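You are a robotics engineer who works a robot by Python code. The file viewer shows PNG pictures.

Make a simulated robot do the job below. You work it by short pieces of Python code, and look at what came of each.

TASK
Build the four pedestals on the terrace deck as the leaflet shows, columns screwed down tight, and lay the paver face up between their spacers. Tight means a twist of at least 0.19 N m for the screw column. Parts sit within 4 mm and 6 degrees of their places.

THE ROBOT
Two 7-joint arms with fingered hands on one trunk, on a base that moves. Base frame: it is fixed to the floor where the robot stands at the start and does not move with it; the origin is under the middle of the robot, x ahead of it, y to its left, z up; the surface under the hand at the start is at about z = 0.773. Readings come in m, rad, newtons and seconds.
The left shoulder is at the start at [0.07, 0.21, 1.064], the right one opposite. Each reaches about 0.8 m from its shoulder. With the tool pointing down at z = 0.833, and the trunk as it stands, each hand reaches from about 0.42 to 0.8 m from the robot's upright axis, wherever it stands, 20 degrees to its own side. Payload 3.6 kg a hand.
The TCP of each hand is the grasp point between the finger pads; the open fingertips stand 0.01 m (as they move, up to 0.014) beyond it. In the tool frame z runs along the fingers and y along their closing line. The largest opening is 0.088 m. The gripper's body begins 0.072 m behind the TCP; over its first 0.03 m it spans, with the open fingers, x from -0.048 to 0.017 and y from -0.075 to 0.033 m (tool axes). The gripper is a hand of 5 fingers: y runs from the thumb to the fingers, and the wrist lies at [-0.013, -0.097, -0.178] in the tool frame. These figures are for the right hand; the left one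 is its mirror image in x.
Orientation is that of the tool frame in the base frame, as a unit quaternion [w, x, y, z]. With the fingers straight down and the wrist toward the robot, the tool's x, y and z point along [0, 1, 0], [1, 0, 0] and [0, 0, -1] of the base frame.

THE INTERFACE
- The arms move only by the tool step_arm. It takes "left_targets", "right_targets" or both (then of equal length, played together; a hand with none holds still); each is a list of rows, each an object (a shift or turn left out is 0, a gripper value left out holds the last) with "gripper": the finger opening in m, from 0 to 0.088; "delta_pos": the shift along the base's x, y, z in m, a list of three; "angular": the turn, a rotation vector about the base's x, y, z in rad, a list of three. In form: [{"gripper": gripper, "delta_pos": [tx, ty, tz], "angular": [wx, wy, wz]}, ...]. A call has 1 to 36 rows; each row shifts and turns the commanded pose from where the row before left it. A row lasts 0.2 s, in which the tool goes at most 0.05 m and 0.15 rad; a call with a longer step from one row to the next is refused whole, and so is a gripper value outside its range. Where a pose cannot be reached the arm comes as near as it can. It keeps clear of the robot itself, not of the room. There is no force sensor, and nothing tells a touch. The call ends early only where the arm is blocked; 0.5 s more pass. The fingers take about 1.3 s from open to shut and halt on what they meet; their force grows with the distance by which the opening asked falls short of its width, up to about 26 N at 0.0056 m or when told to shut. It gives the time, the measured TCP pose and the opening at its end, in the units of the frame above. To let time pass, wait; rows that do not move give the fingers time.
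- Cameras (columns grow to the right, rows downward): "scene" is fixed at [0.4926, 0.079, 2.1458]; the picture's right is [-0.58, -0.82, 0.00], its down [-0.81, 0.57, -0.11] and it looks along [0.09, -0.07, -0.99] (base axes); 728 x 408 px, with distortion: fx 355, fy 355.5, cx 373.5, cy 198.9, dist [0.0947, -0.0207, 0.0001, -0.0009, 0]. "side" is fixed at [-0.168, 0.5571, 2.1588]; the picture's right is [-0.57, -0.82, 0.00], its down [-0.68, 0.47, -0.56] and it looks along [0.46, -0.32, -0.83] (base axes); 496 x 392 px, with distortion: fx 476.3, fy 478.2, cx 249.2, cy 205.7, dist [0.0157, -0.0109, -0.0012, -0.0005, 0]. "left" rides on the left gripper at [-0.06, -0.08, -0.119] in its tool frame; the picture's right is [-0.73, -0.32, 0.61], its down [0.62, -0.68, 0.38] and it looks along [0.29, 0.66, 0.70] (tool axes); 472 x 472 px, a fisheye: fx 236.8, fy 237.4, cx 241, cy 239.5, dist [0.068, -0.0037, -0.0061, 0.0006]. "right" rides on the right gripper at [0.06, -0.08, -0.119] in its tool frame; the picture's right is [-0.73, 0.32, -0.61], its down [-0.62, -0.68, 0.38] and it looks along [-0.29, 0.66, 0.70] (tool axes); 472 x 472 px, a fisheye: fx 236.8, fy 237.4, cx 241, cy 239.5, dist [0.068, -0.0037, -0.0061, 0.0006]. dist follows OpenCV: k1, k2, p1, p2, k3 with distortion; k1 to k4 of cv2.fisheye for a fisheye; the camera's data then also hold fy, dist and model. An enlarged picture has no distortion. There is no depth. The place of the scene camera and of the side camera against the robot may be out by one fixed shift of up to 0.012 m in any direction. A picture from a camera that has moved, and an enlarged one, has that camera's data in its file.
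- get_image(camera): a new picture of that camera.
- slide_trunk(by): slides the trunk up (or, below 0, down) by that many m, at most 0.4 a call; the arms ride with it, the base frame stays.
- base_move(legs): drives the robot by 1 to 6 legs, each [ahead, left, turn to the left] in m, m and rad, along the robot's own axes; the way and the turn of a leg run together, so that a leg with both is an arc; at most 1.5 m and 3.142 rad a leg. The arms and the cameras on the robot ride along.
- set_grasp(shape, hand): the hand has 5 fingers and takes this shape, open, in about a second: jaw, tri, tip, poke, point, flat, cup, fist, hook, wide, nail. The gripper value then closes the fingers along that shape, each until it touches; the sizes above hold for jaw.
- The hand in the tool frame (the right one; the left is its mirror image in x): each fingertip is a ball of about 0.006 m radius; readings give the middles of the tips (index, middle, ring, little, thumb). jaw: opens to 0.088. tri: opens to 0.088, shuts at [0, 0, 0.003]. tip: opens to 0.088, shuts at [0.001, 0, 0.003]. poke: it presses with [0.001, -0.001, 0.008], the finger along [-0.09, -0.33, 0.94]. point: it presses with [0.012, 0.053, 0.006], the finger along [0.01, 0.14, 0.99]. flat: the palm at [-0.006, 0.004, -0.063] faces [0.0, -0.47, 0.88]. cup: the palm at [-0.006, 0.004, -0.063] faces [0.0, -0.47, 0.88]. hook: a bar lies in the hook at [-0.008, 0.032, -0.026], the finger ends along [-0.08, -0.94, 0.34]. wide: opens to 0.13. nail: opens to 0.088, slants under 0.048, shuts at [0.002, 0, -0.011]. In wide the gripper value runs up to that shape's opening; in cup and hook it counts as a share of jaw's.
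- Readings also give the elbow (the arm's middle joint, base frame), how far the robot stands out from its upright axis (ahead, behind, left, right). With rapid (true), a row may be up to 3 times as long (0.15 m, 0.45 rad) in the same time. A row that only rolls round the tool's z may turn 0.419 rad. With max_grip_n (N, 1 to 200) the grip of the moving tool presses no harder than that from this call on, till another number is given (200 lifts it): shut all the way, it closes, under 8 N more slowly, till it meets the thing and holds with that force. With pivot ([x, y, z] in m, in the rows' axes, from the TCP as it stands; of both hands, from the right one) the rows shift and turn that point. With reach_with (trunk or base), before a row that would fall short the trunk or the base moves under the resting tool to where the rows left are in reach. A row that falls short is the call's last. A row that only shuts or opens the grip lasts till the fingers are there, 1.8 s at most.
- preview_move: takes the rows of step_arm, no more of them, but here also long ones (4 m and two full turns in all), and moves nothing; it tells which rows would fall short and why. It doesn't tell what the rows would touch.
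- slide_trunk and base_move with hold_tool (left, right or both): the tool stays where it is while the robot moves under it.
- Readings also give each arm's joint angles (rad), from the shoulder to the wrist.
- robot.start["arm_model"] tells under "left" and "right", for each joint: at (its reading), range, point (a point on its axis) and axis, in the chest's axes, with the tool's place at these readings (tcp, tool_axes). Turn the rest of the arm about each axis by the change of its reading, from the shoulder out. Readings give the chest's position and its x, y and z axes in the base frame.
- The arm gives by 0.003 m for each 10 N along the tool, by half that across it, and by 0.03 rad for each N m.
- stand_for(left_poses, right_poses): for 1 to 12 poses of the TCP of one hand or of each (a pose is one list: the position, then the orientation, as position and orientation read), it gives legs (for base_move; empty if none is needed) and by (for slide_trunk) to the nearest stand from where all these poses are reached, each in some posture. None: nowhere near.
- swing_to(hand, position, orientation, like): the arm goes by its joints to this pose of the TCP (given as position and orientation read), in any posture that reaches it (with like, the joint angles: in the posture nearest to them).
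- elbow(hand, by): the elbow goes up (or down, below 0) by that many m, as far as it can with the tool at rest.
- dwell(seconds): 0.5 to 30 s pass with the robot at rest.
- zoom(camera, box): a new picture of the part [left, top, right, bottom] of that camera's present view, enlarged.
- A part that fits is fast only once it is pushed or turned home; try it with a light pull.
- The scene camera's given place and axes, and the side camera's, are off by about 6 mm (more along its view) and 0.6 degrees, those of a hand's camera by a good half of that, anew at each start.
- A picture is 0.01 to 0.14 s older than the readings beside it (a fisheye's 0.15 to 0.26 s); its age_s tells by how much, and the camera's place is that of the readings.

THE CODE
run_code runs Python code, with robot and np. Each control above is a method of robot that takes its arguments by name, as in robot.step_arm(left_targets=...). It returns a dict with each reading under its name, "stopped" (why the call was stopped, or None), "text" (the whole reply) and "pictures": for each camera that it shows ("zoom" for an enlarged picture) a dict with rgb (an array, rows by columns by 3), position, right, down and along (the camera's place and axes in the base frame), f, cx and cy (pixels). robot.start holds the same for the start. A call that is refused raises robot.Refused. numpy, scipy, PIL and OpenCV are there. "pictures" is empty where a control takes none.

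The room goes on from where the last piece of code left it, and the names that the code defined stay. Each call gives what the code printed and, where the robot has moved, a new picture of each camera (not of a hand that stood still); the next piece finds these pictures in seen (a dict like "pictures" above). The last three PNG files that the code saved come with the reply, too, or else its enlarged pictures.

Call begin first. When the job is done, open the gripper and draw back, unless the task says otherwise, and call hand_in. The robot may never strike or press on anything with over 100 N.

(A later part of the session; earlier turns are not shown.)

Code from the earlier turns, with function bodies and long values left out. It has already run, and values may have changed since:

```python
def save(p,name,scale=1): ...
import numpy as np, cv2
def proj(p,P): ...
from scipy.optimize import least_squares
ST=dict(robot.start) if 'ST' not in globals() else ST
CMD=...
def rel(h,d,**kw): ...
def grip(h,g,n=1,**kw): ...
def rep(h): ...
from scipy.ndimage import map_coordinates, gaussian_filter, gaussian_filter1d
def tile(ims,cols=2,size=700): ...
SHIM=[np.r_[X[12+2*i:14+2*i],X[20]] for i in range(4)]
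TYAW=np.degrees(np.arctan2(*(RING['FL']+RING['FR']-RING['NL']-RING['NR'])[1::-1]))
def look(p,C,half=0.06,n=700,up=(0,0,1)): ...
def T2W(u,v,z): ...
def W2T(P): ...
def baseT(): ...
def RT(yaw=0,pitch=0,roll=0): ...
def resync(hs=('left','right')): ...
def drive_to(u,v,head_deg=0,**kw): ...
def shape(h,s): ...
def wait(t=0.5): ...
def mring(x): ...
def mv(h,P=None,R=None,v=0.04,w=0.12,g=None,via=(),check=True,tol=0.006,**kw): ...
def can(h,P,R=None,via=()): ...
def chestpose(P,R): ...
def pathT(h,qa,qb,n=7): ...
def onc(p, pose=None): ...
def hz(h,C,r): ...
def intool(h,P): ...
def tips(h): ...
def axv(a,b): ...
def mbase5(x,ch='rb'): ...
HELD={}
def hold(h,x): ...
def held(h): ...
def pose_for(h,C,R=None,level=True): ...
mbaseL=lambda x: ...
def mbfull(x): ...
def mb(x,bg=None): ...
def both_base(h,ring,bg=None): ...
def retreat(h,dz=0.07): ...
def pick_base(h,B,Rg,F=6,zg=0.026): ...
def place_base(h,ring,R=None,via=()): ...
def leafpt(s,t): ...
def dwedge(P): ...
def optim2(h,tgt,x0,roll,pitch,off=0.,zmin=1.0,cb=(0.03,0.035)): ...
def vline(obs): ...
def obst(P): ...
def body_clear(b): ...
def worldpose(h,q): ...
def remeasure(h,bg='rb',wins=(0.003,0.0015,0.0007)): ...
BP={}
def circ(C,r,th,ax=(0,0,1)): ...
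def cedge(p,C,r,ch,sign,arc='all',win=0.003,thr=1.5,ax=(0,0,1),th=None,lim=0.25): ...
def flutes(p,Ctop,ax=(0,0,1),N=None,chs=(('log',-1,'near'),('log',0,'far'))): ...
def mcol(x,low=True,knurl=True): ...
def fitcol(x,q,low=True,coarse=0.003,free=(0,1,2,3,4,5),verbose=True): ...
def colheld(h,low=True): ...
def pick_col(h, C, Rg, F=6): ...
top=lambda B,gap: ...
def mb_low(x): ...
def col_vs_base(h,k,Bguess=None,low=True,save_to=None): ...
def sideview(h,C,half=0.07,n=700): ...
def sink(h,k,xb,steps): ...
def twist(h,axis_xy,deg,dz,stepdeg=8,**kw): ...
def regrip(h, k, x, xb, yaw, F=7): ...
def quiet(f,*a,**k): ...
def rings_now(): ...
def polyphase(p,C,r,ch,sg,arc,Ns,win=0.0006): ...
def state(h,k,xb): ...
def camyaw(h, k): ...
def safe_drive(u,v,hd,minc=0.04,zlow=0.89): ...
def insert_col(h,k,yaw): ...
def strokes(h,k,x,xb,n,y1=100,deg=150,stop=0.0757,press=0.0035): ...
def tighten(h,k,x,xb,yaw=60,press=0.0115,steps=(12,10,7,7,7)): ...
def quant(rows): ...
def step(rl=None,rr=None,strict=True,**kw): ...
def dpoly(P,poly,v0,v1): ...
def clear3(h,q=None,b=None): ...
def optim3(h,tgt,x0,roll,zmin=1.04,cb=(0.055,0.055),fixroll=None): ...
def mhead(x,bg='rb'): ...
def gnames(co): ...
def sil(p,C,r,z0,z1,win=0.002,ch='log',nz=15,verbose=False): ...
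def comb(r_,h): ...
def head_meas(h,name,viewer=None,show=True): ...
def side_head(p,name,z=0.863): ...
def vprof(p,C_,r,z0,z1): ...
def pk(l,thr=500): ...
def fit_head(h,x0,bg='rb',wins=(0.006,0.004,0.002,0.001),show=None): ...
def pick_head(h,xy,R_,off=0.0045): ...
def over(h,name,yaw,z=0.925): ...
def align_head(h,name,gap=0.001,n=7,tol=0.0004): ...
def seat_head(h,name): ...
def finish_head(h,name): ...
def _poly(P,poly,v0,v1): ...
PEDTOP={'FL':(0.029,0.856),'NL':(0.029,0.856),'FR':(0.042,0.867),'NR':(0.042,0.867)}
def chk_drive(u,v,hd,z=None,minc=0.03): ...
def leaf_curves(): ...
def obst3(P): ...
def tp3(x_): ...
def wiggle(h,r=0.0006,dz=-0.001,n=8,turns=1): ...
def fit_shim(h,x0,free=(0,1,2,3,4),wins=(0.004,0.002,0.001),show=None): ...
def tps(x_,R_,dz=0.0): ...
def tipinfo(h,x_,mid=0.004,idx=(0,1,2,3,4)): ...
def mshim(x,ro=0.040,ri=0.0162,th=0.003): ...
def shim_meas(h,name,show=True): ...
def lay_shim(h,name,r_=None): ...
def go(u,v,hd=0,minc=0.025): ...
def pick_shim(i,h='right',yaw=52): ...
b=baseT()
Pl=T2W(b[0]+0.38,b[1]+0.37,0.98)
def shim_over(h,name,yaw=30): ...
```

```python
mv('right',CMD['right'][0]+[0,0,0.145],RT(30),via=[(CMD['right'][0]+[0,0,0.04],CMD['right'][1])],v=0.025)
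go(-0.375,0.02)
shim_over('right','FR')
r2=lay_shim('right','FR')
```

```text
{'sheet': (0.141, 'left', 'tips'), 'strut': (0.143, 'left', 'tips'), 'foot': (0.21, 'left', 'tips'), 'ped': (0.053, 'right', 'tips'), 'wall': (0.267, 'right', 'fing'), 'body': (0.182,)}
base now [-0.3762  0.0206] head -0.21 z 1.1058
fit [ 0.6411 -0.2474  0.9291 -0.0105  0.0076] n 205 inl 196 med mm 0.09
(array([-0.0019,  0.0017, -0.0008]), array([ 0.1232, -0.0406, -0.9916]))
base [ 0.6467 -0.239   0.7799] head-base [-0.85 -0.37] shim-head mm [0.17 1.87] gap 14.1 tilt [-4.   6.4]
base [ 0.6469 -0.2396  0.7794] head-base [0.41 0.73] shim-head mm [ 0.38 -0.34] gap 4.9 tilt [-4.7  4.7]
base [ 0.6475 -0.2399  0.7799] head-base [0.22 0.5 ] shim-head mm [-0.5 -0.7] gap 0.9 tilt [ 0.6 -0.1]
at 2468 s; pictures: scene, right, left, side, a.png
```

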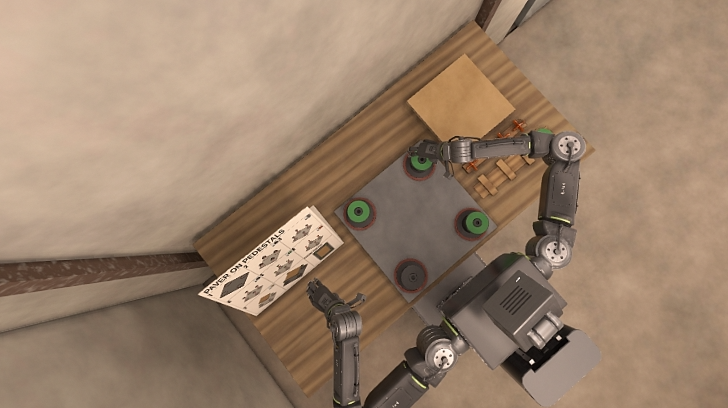

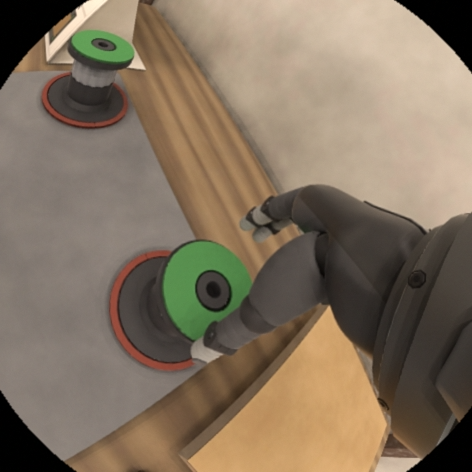

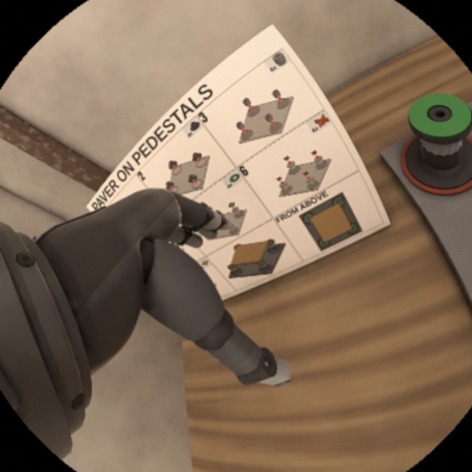

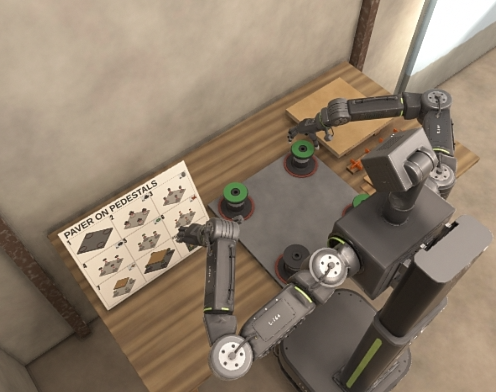

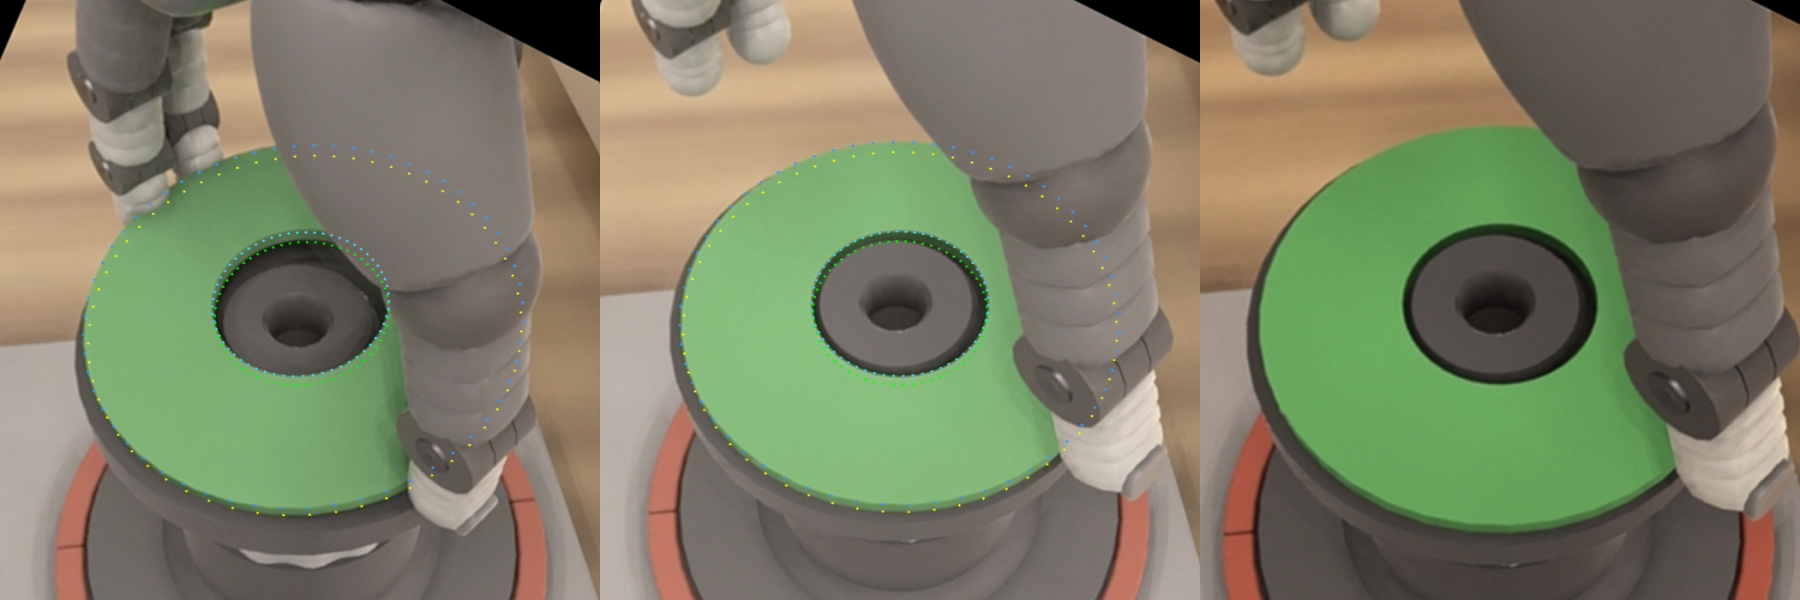

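```python
rel('right',[0,0,0.04],v=0.025)
go(-0.61,-0.38)
pick_shim(3)
```

```text
{'sheet': (0.14, 'left', 'tips'), 'strut': (0.141, 'left', 'tips'), 'foot': (0.209, 'left', 'tips'), 'ped': (0.057, 'right', 'thumb'), 'wall': (0.26, 'right', 'fing'), 'body': (0.182,)}
base now [-0.6083 -0.3766] head -0.12 z 1.1052
fit [ 0.4495 -0.6933  0.7746  0.      0.    ] n 262 inl 250 med mm 0.07
fit [ 0.4485 -0.6933  0.7749  0.      0.    ] n 251 inl 245 med mm 0.08
corr [-1.  -0.1 -0.8]
fit [ 0.4495 -0.6946  0.7754 -0.0006  0.0003] n 229 inl 222 med mm 0.07
   [43.2 68.9 -1.1]
   [42.6 49.  -0.9]
   [  45.3 -126.8   -1. ]
fit [ 0.4498 -0.6951  0.7809  0.0007 -0.0007] n 233 inl 224 med mm 0.07
   [42.3 70.8 -1.3]
   [42.2 50.  -2. ]
   [  43.6 -125.2   -0.4]
(array([-0.0021, -0.0007,  0.001 ]), array([-0.0089, -0.002 , -1.    ]))
at 2483 s; pictures: scene, right, left, side, a.png
```

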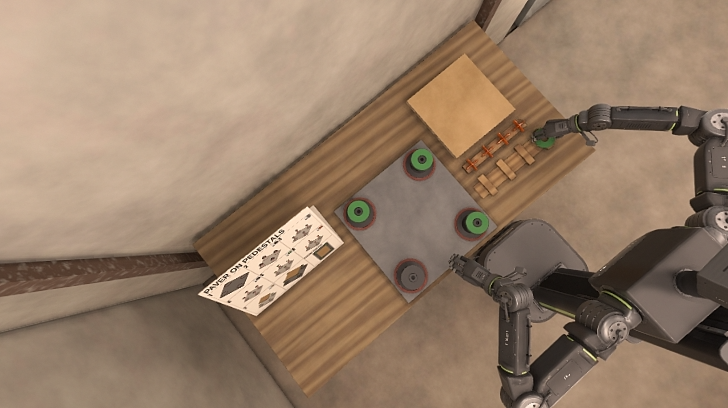

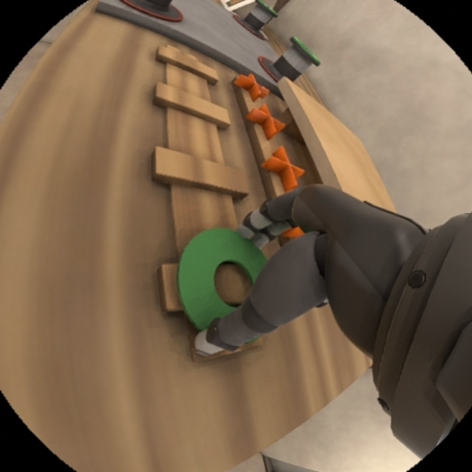

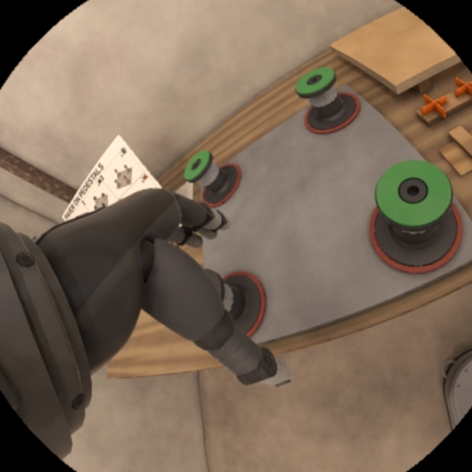

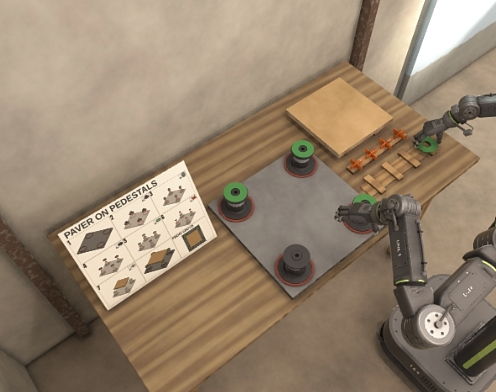

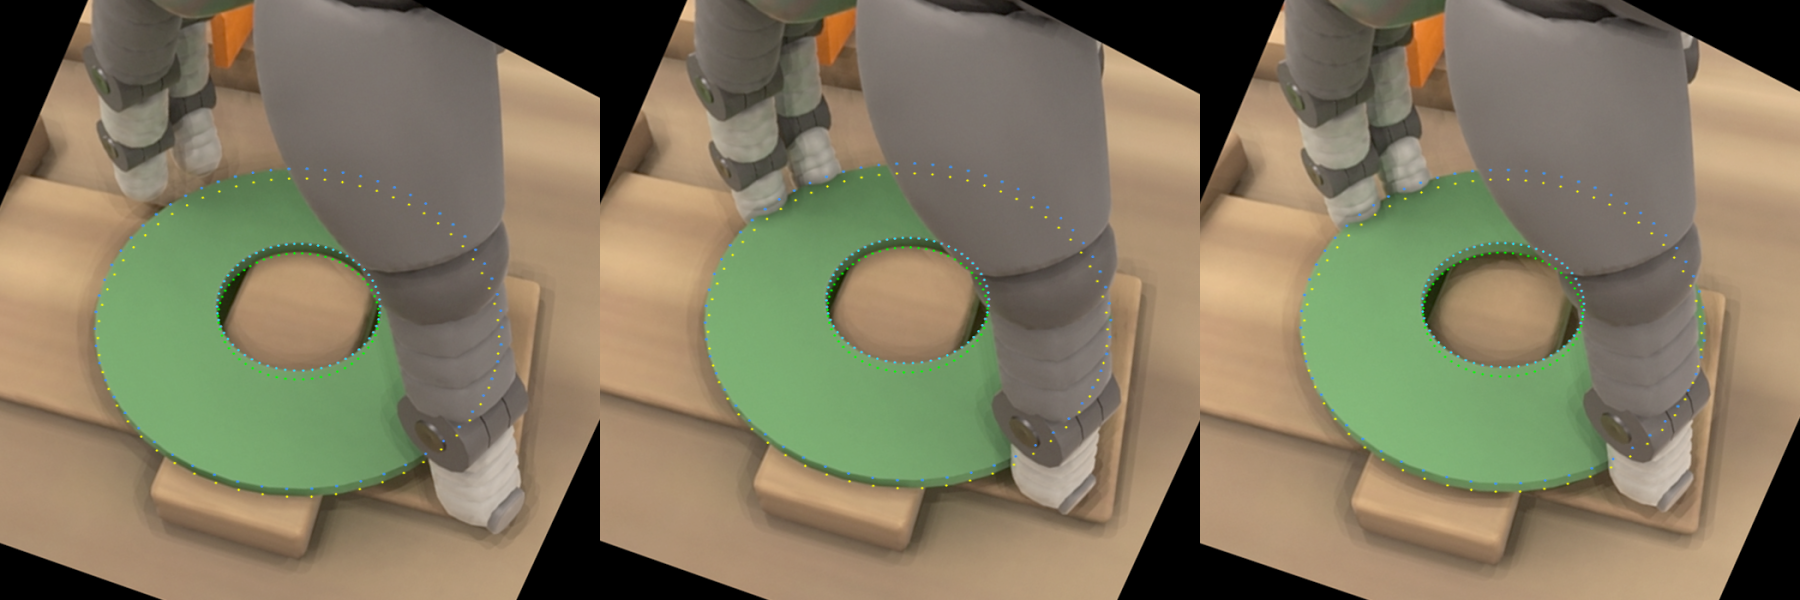

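```python
mv('right',CMD['right'][0]+[0,0,0.145],RT(30),via=[(CMD['right'][0]+[0,0,0.04],CMD['right'][1])],v=0.025)
go(-0.675,0.34)
shim_over('right','NL')
r2=lay_shim('right','NL')
```

```text
{'sheet': (0.277, 'right', 'tips'), 'strut': (0.317, 'right', 'tips'), 'foot': (0.28, 'right', 'tips'), 'ped': (0.05, 'right', 'thumb'), 'wall': (0.494, 'right', 'fing'), 'body': (0.205,)}
base now [-0.6757  0.3434] head 0.42 z 1.1018
fit [ 0.3287  0.0213  0.9272 -0.0014 -0.    ] n 160 inl 148 med mm 0.09
(array([-0.0021, -0.0001,  0.0013]), array([ 0.0099, -0.0065, -0.9999]))
base [0.3204 0.0433 0.7806] head-base [0.05 0.65] shim-head mm [-2.1  -2.85] gap 13.8 tilt [ 3.4 -1.4]
base [0.321  0.0439 0.7802] head-base [-0.41 -0.09] shim-head mm [-0.23 -0.87] gap 6.1 tilt [ 2.8 -1.8]
base [0.3212 0.0437 0.7799] head-base [-0.34 -0.07] shim-head mm [-0.89  0.52] gap 7.1 tilt [ 3.1 -0.2]
base [0.3217 0.0438 0.7794] head-base [-0.36 -0.17] shim-head mm [ 0.28 -0.24] gap 4.9 tilt [2.2 0. ]
base [0.3218 0.0435 0.7807] head-base [-0.26 -0.14] shim-head mm [0.94 0.32] gap 0.1 tilt [-0.  -0.2]
at 2499 s; pictures: scene, right, left, side, a.png
```

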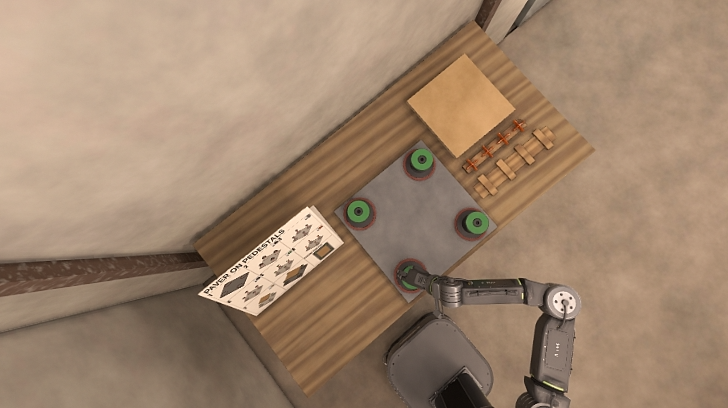

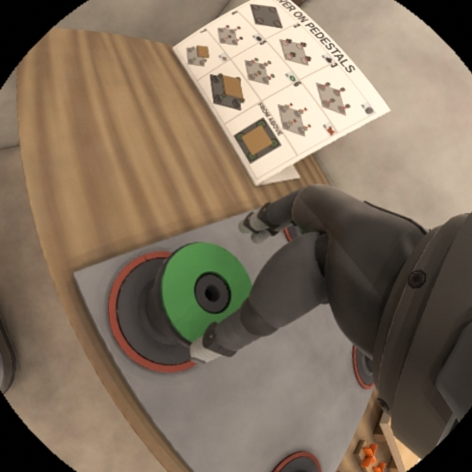

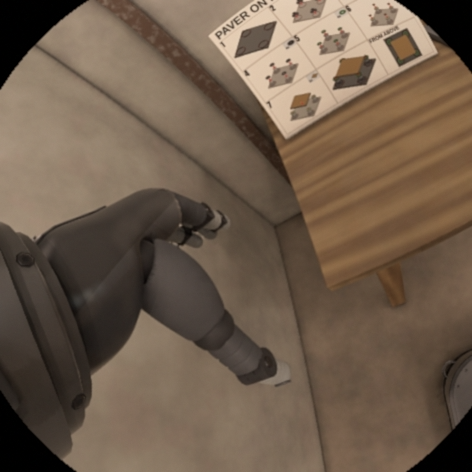

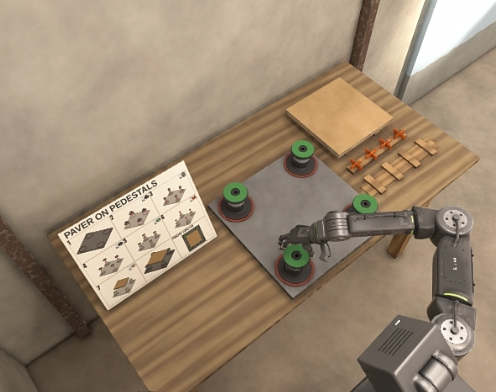

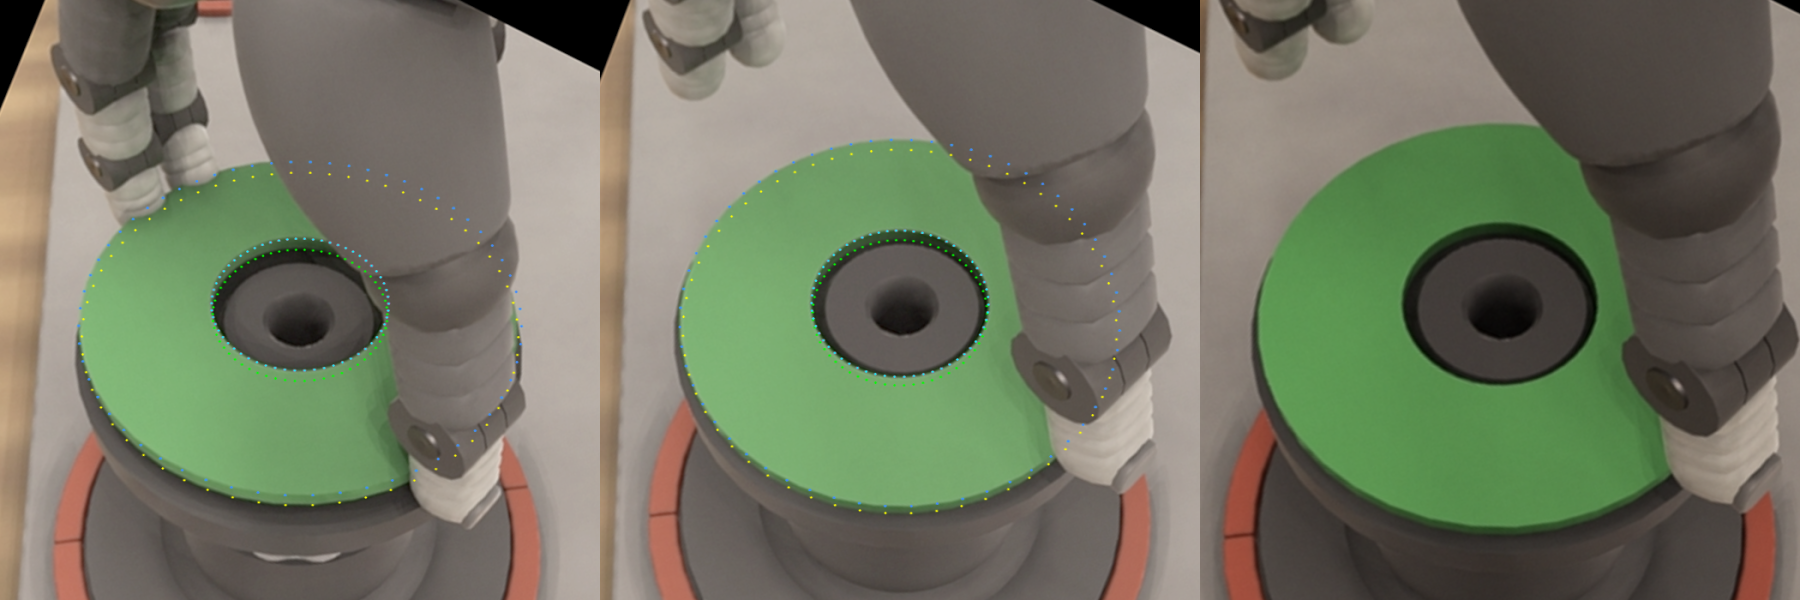

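```python
for k in PEDTOP: PEDTOP[k]=(0.042,0.867)
rel('right',[0,0,0.04],v=0.025)
go(-0.55,-0.22)
XC=[T2W(0.025,v_,0.79) for v_ in(-0.31,-0.39,-0.47,-0.55)]
views=[]
for (u_,v_,z_,yaw) in [(-0.03,-0.40,0.86,45),(-0.06,-0.34,0.83,0),(0.0,-0.38,0.87,90)]:
    mv('right',T2W(u_,v_,z_+0.03),RT(yaw)); mv('right',T2W(u_,v_,z_),RT(yaw)); wait(0.5)
    pw,pa=hz('right',XC[0],0.045)
    pw,pb=hz('right',XC[1],0.045)
    views.append((pw,pa,pb))
save(tile([look(v_[1],XC[0],0.045) for v_ in views]+[look(v_[2],XC[1],0.045) for v_ in views],cols=3,size=600),'a.png')
```

```text
{'sheet': (0.268, 'right', 'tips'), 'strut': (0.304, 'right', 'tips'), 'foot': (0.271, 'right', 'tips'), 'ped': (0.055, 'right', 'thumb'), 'wall': (0.438, 'right', 'fing'), 'body': (0.241,)}
base now [-0.5541 -0.2225] head -0.54 z 1.1018
at 2514 s; pictures: scene, right, left, side, a.png
```

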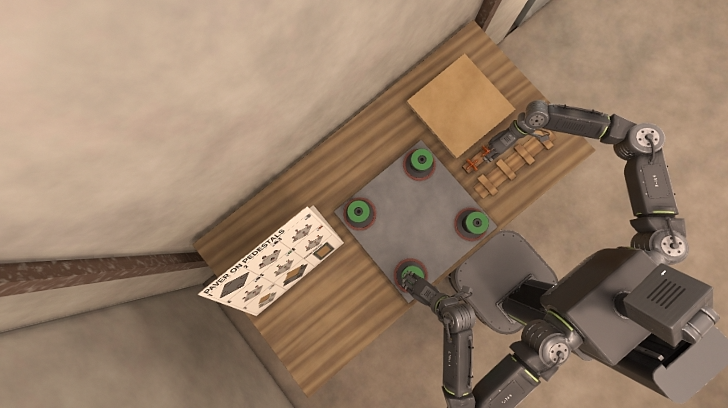

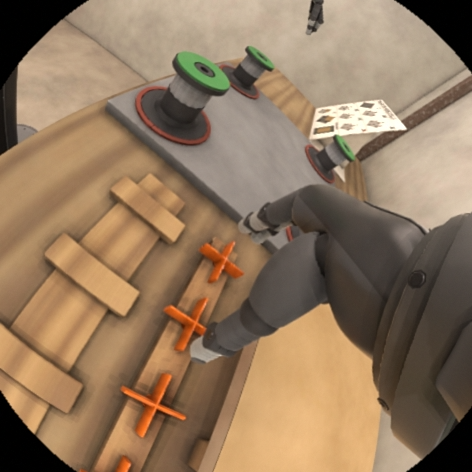

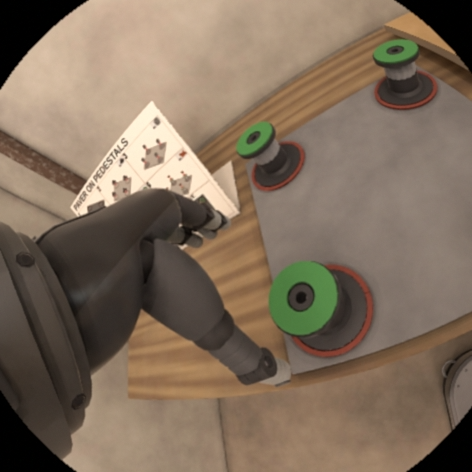

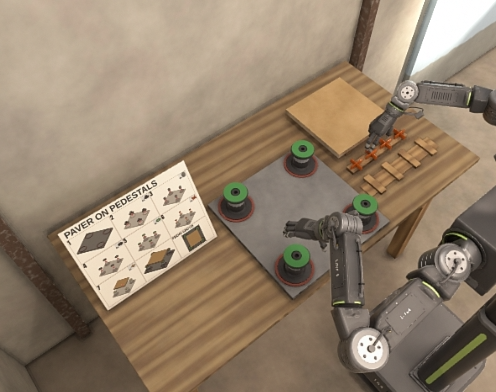

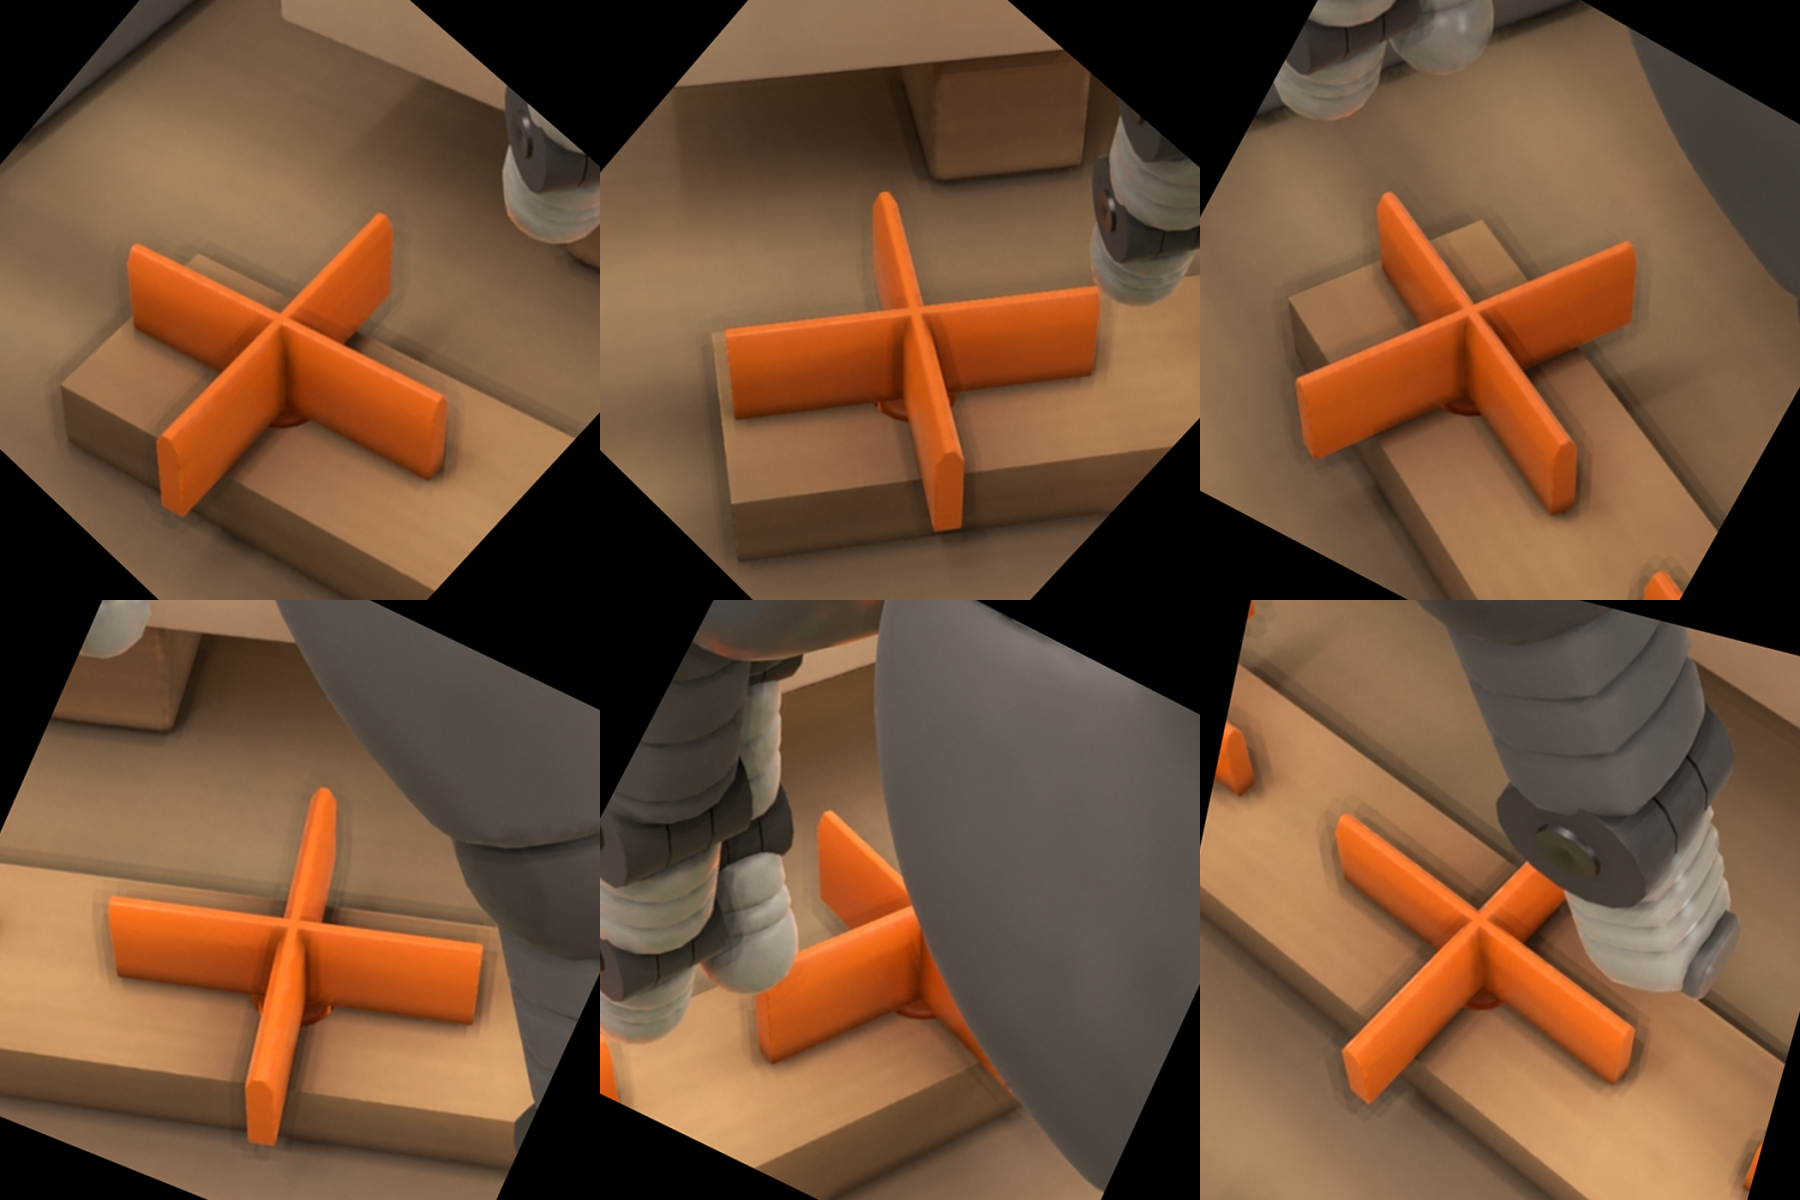

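```python
def lookray(p,C,half,uv,n=600,up=(0,0,1)):
    cam=np.array(p['position']); fw=np.array(C)-cam; D=np.linalg.norm(fw); fw/=D
    rt=np.cross(fw,up); rt/=np.linalg.norm(rt); dn=np.cross(fw,rt)
    d=fw+(uv[0]-n/2+0.5)/(n/2)*half/D*rt+(uv[1]-n/2+0.5)/(n/2)*half/D*dn
    return cam,d/np.linalg.norm(d)
def tri_rays(rs):
    A=np.zeros((3,3)); b=np.zeros(3)
    for c,d in rs:
        M=np.eye(3)-np.outer(d,d); A+=M; b+=M@c
    P=np.linalg.solve(A,b); return P,[np.linalg.norm(np.cross(P-c,d)) for c,d in rs]
pts={'c':[(280,319),(316,313),(270,311)],'-u top':[(166,436),(351,450),(101,377)],'+v top':[(134,244),(127,329),(188,193)],'+u top':[(381,214),(285,193),(429,242)],'-v top':[(441,396),(498,288),(364,444)],
 '-u bot r':[(182,516),(361,527),(112,458)],'-v bot n':[(431,479),(494,374),(353,513)],'+v bot n':[(135,327),(136,417),None],'-u bot l':[(163,503),(333,529),None],'rail c':[(62,384),(131,502),(90,298)],'rail bot':[(68,438),(139,560),None]}
for k,l in pts.items():
    P,e=tri_rays([lookray(v_[1],XC[0],0.045,uv) for v_,uv in zip(views,l) if uv]); print(k,(W2T(P)*1e3).round(1),(np.array(e)*1e3).round(1))
```

```text
c [  18.9 -311.3  792.2] [0.6 0.4 0.3]
-u top [  -8.3 -311.2  792.7] [0.8 0.4 0.4]
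+v top [  19.2 -283.9  792.7] [0.8 0.8 0.4]
+u top [  46.4 -311.2  792.5] [0.7 0.4 0.4]
-v top [  19.  -338.9  792.6] [0.6 0.5 0.4]
-u bot r [  -8.7 -313.2  776.2] [0.5 0.5 0.2]
-v bot n [  17.4 -339.2  776.2] [0.6 0.3 0.4]
+v bot n [  17.1 -283.9  776.3] [0.7 0.7]
-u bot l [  -8.5 -309.2  776.3] [0.5 0.5]
rail c [   1.9 -281.7  775. ] [0.6 0.8 0.3]
rail bot [   1.1 -281.8  762.9] [0.4 0.4]
at 2514 s; pictures: none, as the robot has not moved
```

```python
from scipy.spatial import ConvexHull
from scipy.spatial.transform import Rotation as Rot_
import cv2
XD=np.array([0.0275,0.002,0.0165,0.0007,0.0025])  # half len, half thick, height, top half, taper h
def xrot(x):
    a=axv(x[3]*10,x[4]*10); z=np.array([0,0,1.]); w=np.cross(z,a); s=np.linalg.norm(w)
    Rt=Rot_.from_rotvec(w/s*np.arcsin(s)).as_matrix() if s>1e-12 else np.eye(3)
    return Rt@Rot_.from_rotvec([0,0,np.radians(TYAW)+x[5]*10]).as_matrix()
def xverts(x,dims=None):
    L,t,H_,tt,th=(x[6:11] if len(x)>6 else XD) if dims is None else dims
    sec=[(-tt,0),(tt,0),(t,-th),(t,-H_),(-t,-H_),(-t,-th)]
    A=np.array([[s*L,y,z] for s in(-1,1) for y,z in sec]); B=A[:,[1,0,2]]
    return [np.array(x[:3])+V@xrot(x).T for V in(A,B)]
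def ochan(p):
    if 'oc' not in p:
        im=p['rgb'].astype(np.float32); p['oc']=cv2.GaussianBlur(im[...,0]-im[...,1],(0,0),0.8)
    return p['oc']
def xsamples(x,p,step=0.0012):
    Vs=xverts(x); U=[proj(p,V) for V in Vs]; Hs=[ConvexHull(u) for u in U]; out=[]
    pin=np.array(x[:3])+np.array([[0.0072*np.cos(a),0.0072*np.sin(a),z] for a in np.linspace(0,6.28,12) for z in(-0.016,-0.028)])@xrot(x).T
    Hp=ConvexHull(proj(p,pin))
    for k in(0,1):
        vs=Hs[k].vertices; cen=U[k][vs].mean(0)
        for i,j in zip(vs,np.roll(vs,-1)):
            Ln=np.linalg.norm(Vs[k][i]-Vs[k][j]); e=U[k][j]-U[k][i]; l=np.linalg.norm(e)
            if l<4: continue
            n=np.array([e[1],-e[0]])/l
            if n@(U[k][i]-cen)<0: n=-n
            m=max(1,int(Ln/step))
            for t in (np.arange(m)+0.5)/m:
                q=U[k][i]+t*e
                if min(t,1-t)*l<2.0: continue
                if (Hs[1-k].equations[:,:2]@q+Hs[1-k].equations[:,2]).max()<4: continue
                if (Hp.equations[:,:2]@q+Hp.equations[:,2]).max()<2: continue
                out.append((k,i,j,t,n,q))
    return out
def xfit(x0,pics,free=(0,1,2,3,4,5),wins=(0.003,0.0015,0.0008,0.0005),thr=6,verbose=True,prior=None,shift=False):
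    x=np.array(x0,float).copy(); free=list(free)
    for w in wins:
        data=[]
        for p in pics:
            im=ochan(p); D=np.linalg.norm(np.array(p['position'])-x[:3]); ppm=p['f']/D
            S=xsamples(x,p); wp=max(w*ppm,2.5); ts=np.arange(-wp-2,wp+2.01,0.25); rows=[]
            for k,i,j,t,n,q in S:
                uv=q+ts[:,None]*n
                if uv.min()<1 or uv[:,0].max()>im.shape[1]-2 or uv[:,1].max()>im.shape[0]-2: continue
                pr=map_coordinates(im,[uv[:,1],uv[:,0]],order=1); g=-gaussian_filter1d(pr,3,order=1)*4
                gi=g[8:-8]; a=int(np.argmax(gi))
                if gi[a]<thr or a==0 or a==len(gi)-1: continue
                a+=8; o=ts[a]+0.25*0.5*(g[a-1]-g[a+1])/(g[a-1]-2*g[a]+g[a+1]-1e-9)
                rows.append((k,i,j,t,*n,*(q+o*n)))
            data.append((p,np.array(rows),ppm))
        def res(z):
            y=x.copy(); y[free]=z[:len(free)]; Vs=np.array(xverts(y)); r=[]
            for ii,(p,a,ppm) in enumerate(data):
                if len(a)==0: continue
                k,i,j=a[:,0].astype(int),a[:,1].astype(int),a[:,2].astype(int)
                Pp=Vs[k,i]+a[:,3:4]*(Vs[k,j]-Vs[k,i])
                if shift and ii>0: Pp=Pp+z[len(free)+3*(ii-1):len(free)+3*ii]
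                r.append(((proj(p,Pp)-a[:,6:8])*a[:,4:6]).sum(1)/ppm*1e3)
            if shift: r.append(z[len(free):]*1e3*0.1)
            if prior is not None: r.append(prior(y))
            return np.concatenate(r)
        z0=np.r_[x[free],np.zeros(3*(len(pics)-1) if shift else 0)]
        s=least_squares(res,z0,loss='cauchy',f_scale=max(0.1,w*1e3/6),x_scale=1e-3); x[free]=s.x[:len(free)]
    r=np.abs(s.fun)
    if verbose: print('xfit T',(W2T(x[:3])*1e3).round(1),'tilt',np.degrees(x[3:5]*10).round(1),'yaw %.2f'%np.degrees(x[5]*10),'n',len(r),'inl',int((r<0.25).sum()),'med %.2f'%np.median(r),(x[6:]*1e3).round(2) if len(x)>6 else '', (s.x[len(free):]*1e3).round(1) if shift else '')
    return x
def xover(x,p,half=0.042,n=700,C=None):
    C=np.array(x[:3])-[0,0,0.008] if C is None else C
    im=np.ascontiguousarray(look(p,C,half,n)).copy()
    cam=np.array(p['position']); fw=C-cam; D=np.linalg.norm(fw); fw/=D
    rt=np.cross(fw,[0,0,1.]); rt/=np.linalg.norm(rt); dn=np.cross(fw,rt)
    Vs=xverts(x)
    for k,i,j,t,nn,q in xsamples(x,p):
        Pp=Vs[k][i]+t*(Vs[k][j]-Vs[k][i])-cam; s=D/half*n/2/(Pp@fw)
        cv2.circle(im,(int(round(n/2-0.5+Pp@rt*s)),int(round(n/2-0.5+Pp@dn*s))),1,(0,255,255),-1)
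    return im
print(type(look(views[0][1],XC[0],0.04)), TYAW)
x0=np.array([*T2W(0.019,-0.3113,0.7925),0,0,0])
for v_ in views: xx=xfit(x0,[v_[1]])
xd=xfit(np.r_[x0,XD],[v_[1] for v_ in views],free=(0,1,2,5,6,7,8,10),shift=True)
save(tile([xover(xfit(xd,[v_[1]],free=(0,1,2,5)),v_[1]) for v_ in views],cols=3,size=600),'a.png')
```

```text
<class 'dict'> 4.417308731863262
xfit T [  18.7 -310.9  791.9] tilt [-0.2  0.4] yaw -0.17 n 173 inl 173 med 0.04  
xfit T [  18.7 -311.1  793.6] tilt [-0.6  0. ] yaw -0.08 n 161 inl 160 med 0.03  
xfit T [  18.8 -312.2  793.3] tilt [-0.3  0.3] yaw -0.10 n 178 inl 176 med 0.04  
xfit T [  18.7 -311.1  792.1] tilt [0. 0.] yaw -0.07 n 336 inl 334 med 0.03 [27.54  1.95 16.55  0.7   2.4 ] [ 0.2 -0.   1.4  0.3 -1.1  1.3]
xfit T [  18.7 -311.   792. ] tilt [0. 0.] yaw -0.09 n 173 inl 173 med 0.04 [27.54  1.95 16.55  0.7   2.4 ] 
Traceback (most recent call last):
  File "code165", line 84, in <module>
    save(tile([xover(xfit(xd,[v_[1]],free=(0,1,2,5)),v_[1]) for v_ in views],cols=3,size=600),'a.png')
               ~~~~~^^^^^^^^^^^^^^^^^^^^^^^^^^^^^^^^^^^^^^^
  File "code165", line 78, in xover
    cv2.circle(im,(int(round(n/2-0.5+Pp@rt*s)),int(round(n/2-0.5+Pp@dn*s))),1,(0,255,255),-1)
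    ~~~~~~~~~~^^^^^^^^^^^^^^^^^^^^^^^^^^^^^^^^^^^^^^^^^^^^^^^^^^^^^^^^^^^^^^^^^^^^^^^^^^^^^^^
cv2.error: OpenCV(4.12.0) :-1: error: (-5:Bad argument) in function 'circle'
> Overload resolution failed:
>  - img data type = object is not supported
>  - Expected Ptr<cv::UMat> for argument 'img'
at 2514 s; pictures: none, as the robot has not moved
```

```python
XD=np.array([0.0275,0.002,0.0165,0.0007,0.0024])
def xover(x,p,half=0.042,n=700,C=None):
    C=np.array(x[:3])-[0,0,0.008] if C is None else C
    q=look(p,C,half,n); im=np.ascontiguousarray(q['rgb']).copy(); Vs=xverts(x)
    for k,i,j,t,nn,_ in xsamples(x,p):
        uv=proj(q,(Vs[k][i]+t*(Vs[k][j]-Vs[k][i]))[None])[0]
        cv2.circle(im,(int(round(uv[0])),int(round(uv[1]))),1,(0,255,255),-1)
    q=dict(q); q['rgb']=im
    return q
XS=[]
for v_ in(-0.3113,-0.39,-0.47,-0.55): XS.append(np.array([*T2W(0.019,v_,0.7925),0,0,0]))
XS[1]=xfit(XS[1],[views[0][2]],wins=(0.005,0.003,0.0015,0.0008))
mv('right',T2W(0.019,-0.3113,0.845),RT(45))
shape('right','tip')
for g in(0.03,0.02,0.011,0.03):
    grip('right',g,n=2,max_grip_n=5); wait(0.5); print(g,ST['right_grip_width'],ST['right_fingertips'])
pw,pz=hz('right',XS[0][:3],0.045)
xx=xfit(XS[0],[pz])
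save(tile([xover(xx,pz),xover(XS[1],views[0][2])]),'a.png')
```

```text
xfit T [  17.7 -390.3  793.5] tilt [-0.7  0.2] yaw -0.14 n 171 inl 166 med 0.03  
0.03 0.0301 [[0.0004, 0.0212, 0.0033], [-0.0079, -0.0035, -0.0404], [-0.0211, -0.0056, -0.0465], [-0.0309, -0.0072, -0.0524], [0.0006, -0.0222, 0.0017]]
0.02 0.0179 [[-0.0002, 0.0161, 0.0038], [-0.0085, -0.004, -0.0396], [-0.0208, -0.0054, -0.0481], [-0.0308, -0.0067, -0.0512], [-0.0005, -0.0176, 0.0031]]
0.011 0.0105 [[0.0006, 0.0108, 0.003], [-0.0066, -0.0025, -0.0391], [-0.0215, -0.0062, -0.0455], [-0.031, -0.007, -0.0521], [-0.0001, -0.0124, 0.003]]
0.03 0.0287 [[-0.001, 0.0199, 0.0033], [-0.0066, -0.0025, -0.0391], [-0.0215, -0.0062, -0.0455], [-0.031, -0.007, -0.0521], [-0.0006, -0.0206, 0.0032]]
code165:8: RuntimeWarning: invalid value encountered in arcsin
  Rt=Rot_.from_rotvec(w/s*np.arcsin(s)).as_matrix() if s>1e-12 else np.eye(3)
xfit T [  19.4 -309.5  794.9] tilt [-0.5  0. ] yaw -0.20 n 177 inl 172 med 0.03
at 2525 s; pictures: scene, right, side, a.png
```

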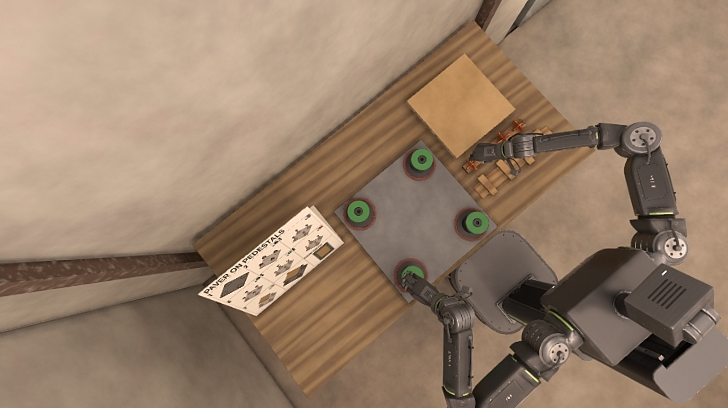

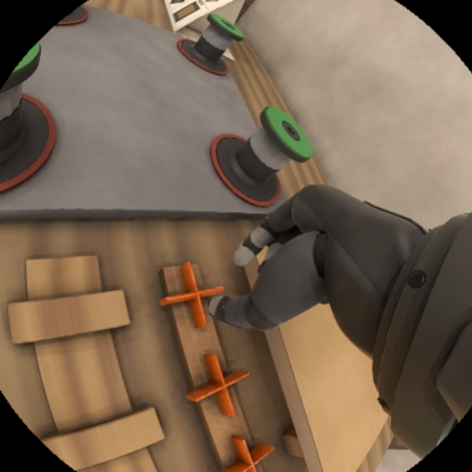

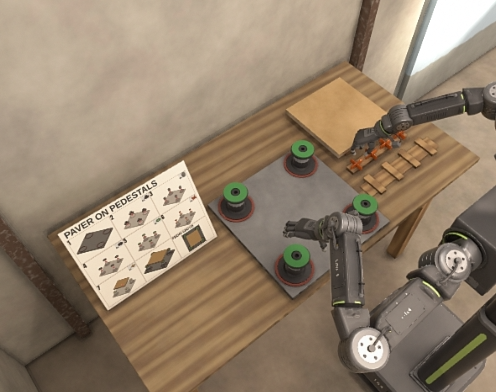

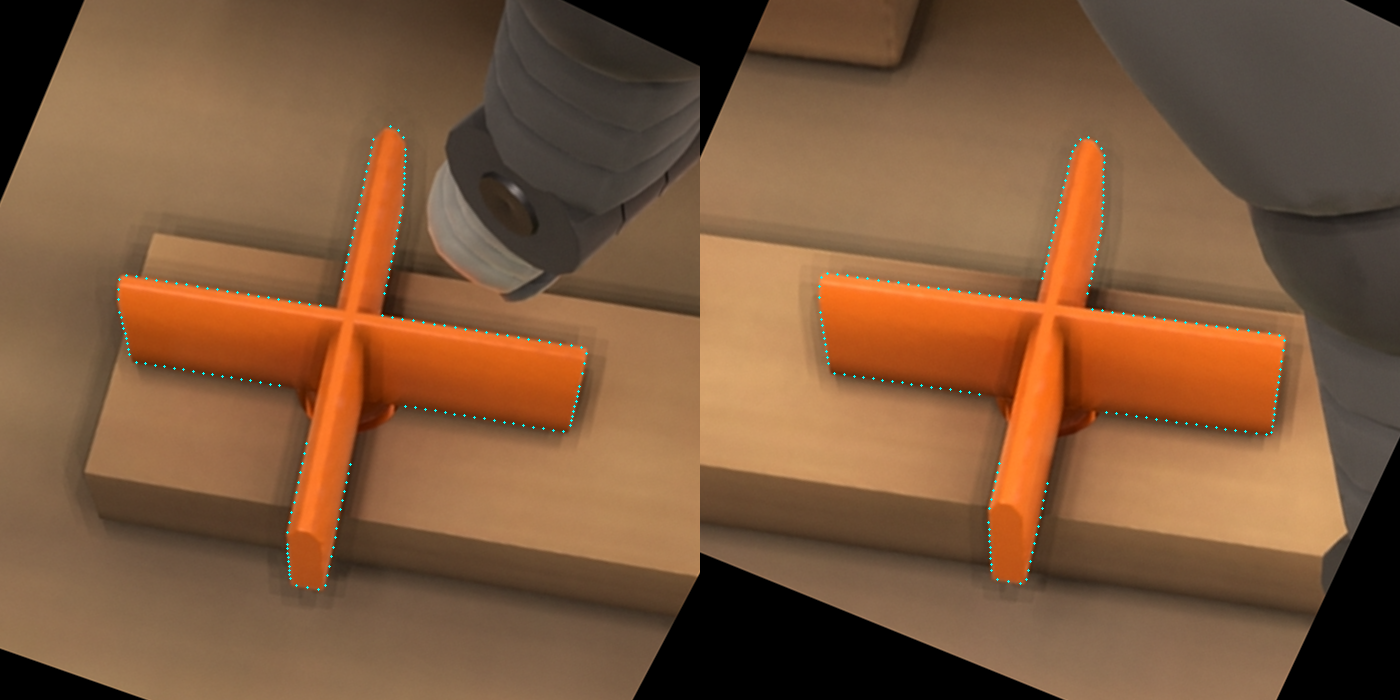

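```python
def xrot(x):
    a=axv(x[3]*10,x[4]*10); z=np.array([0,0,1.]); w=np.cross(z,a); s=np.linalg.norm(w)
    Rt=Rot_.from_rotvec(w/s*np.arcsin(min(s,1.))).as_matrix() if s>1e-12 else np.eye(3)
    return Rt@Rot_.from_rotvec([0,0,np.radians(TYAW)+x[5]*10]).as_matrix()
def fit_x(h,x0,free=(0,1,2,3,4,5),wins=(0.003,0.0015,0.0008,0.0005),show=None,**kw):
    pw,pz=hz(h,np.array(x0[:3])-[0,0,0.008],0.042)
    x_=xfit(x0,[pz],free=free,wins=wins,**kw)
    if show is not None: show.append(xover(x_,pz))
    return x_
XH={}
def xhold(h,x_):
    P,R=CMD[h]; XH[h]=(R.T@(x_[:3]-P),R.T@xrot(x_))
def xheld(h):
    P,R=CMD[h]; c=P+R@XH[h][0]; M=R@XH[h][1]; a=M[:,2]
    y=np.array([*c,a[0]/a[2]/10,a[1]/a[2]/10,0.]); M0=xrot(y); D=M0.T@M
    y[5]=((np.arctan2(D[1,0],D[0,0])+np.pi/4)%(np.pi/2)-np.pi/4)/10
    return y
def xtp(x_,R_): return np.array([x_[0],x_[1],x_[2]-0.0075])-R_@np.array([0,-0.0007,0.003])
Rx=RT(45); ims=[]
mv('right',xtp(xx,Rx)+[0,0,0.02],Rx,v=0.015); wait(0.5)
xx=fit_x('right',xx,free=(0,1,2,5),show=ims)
mv('right',xtp(xx,Rx)+[0,0,0.001],Rx,v=0.006); wait(0.5)
xx=fit_x('right',xx,free=(0,1,2,5),show=ims); d=xtp(xx,Rx)-CMD['right'][0]; print(d*1e3)
rel('right',d*0.8,v=0.002); wait(0.5)
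xx=fit_x('right',xx,free=(0,1,2,5),show=ims); d=xtp(xx,Rx)-CMD['right'][0]; print(d*1e3)
save(tile(ims,cols=3,size=600),'a.png')
```

```text
xfit T [  18.9 -309.7  793.9] tilt [-0.5  0. ] yaw -0.22 n 143 inl 141 med 0.04  
xfit T [  19.7 -309.1  792.6] tilt [-0.5  0. ] yaw -0.25 n 115 inl 115 med 0.03  
[ 0.7889  0.6727 -2.2963]
xfit T [  19.3 -309.   792.5] tilt [-0.5  0. ] yaw -0.24 n 115 inl 114 med 0.03  
[-0.2323  0.3093 -0.572 ]
at 2530 s; pictures: scene, right, side, a.png
```

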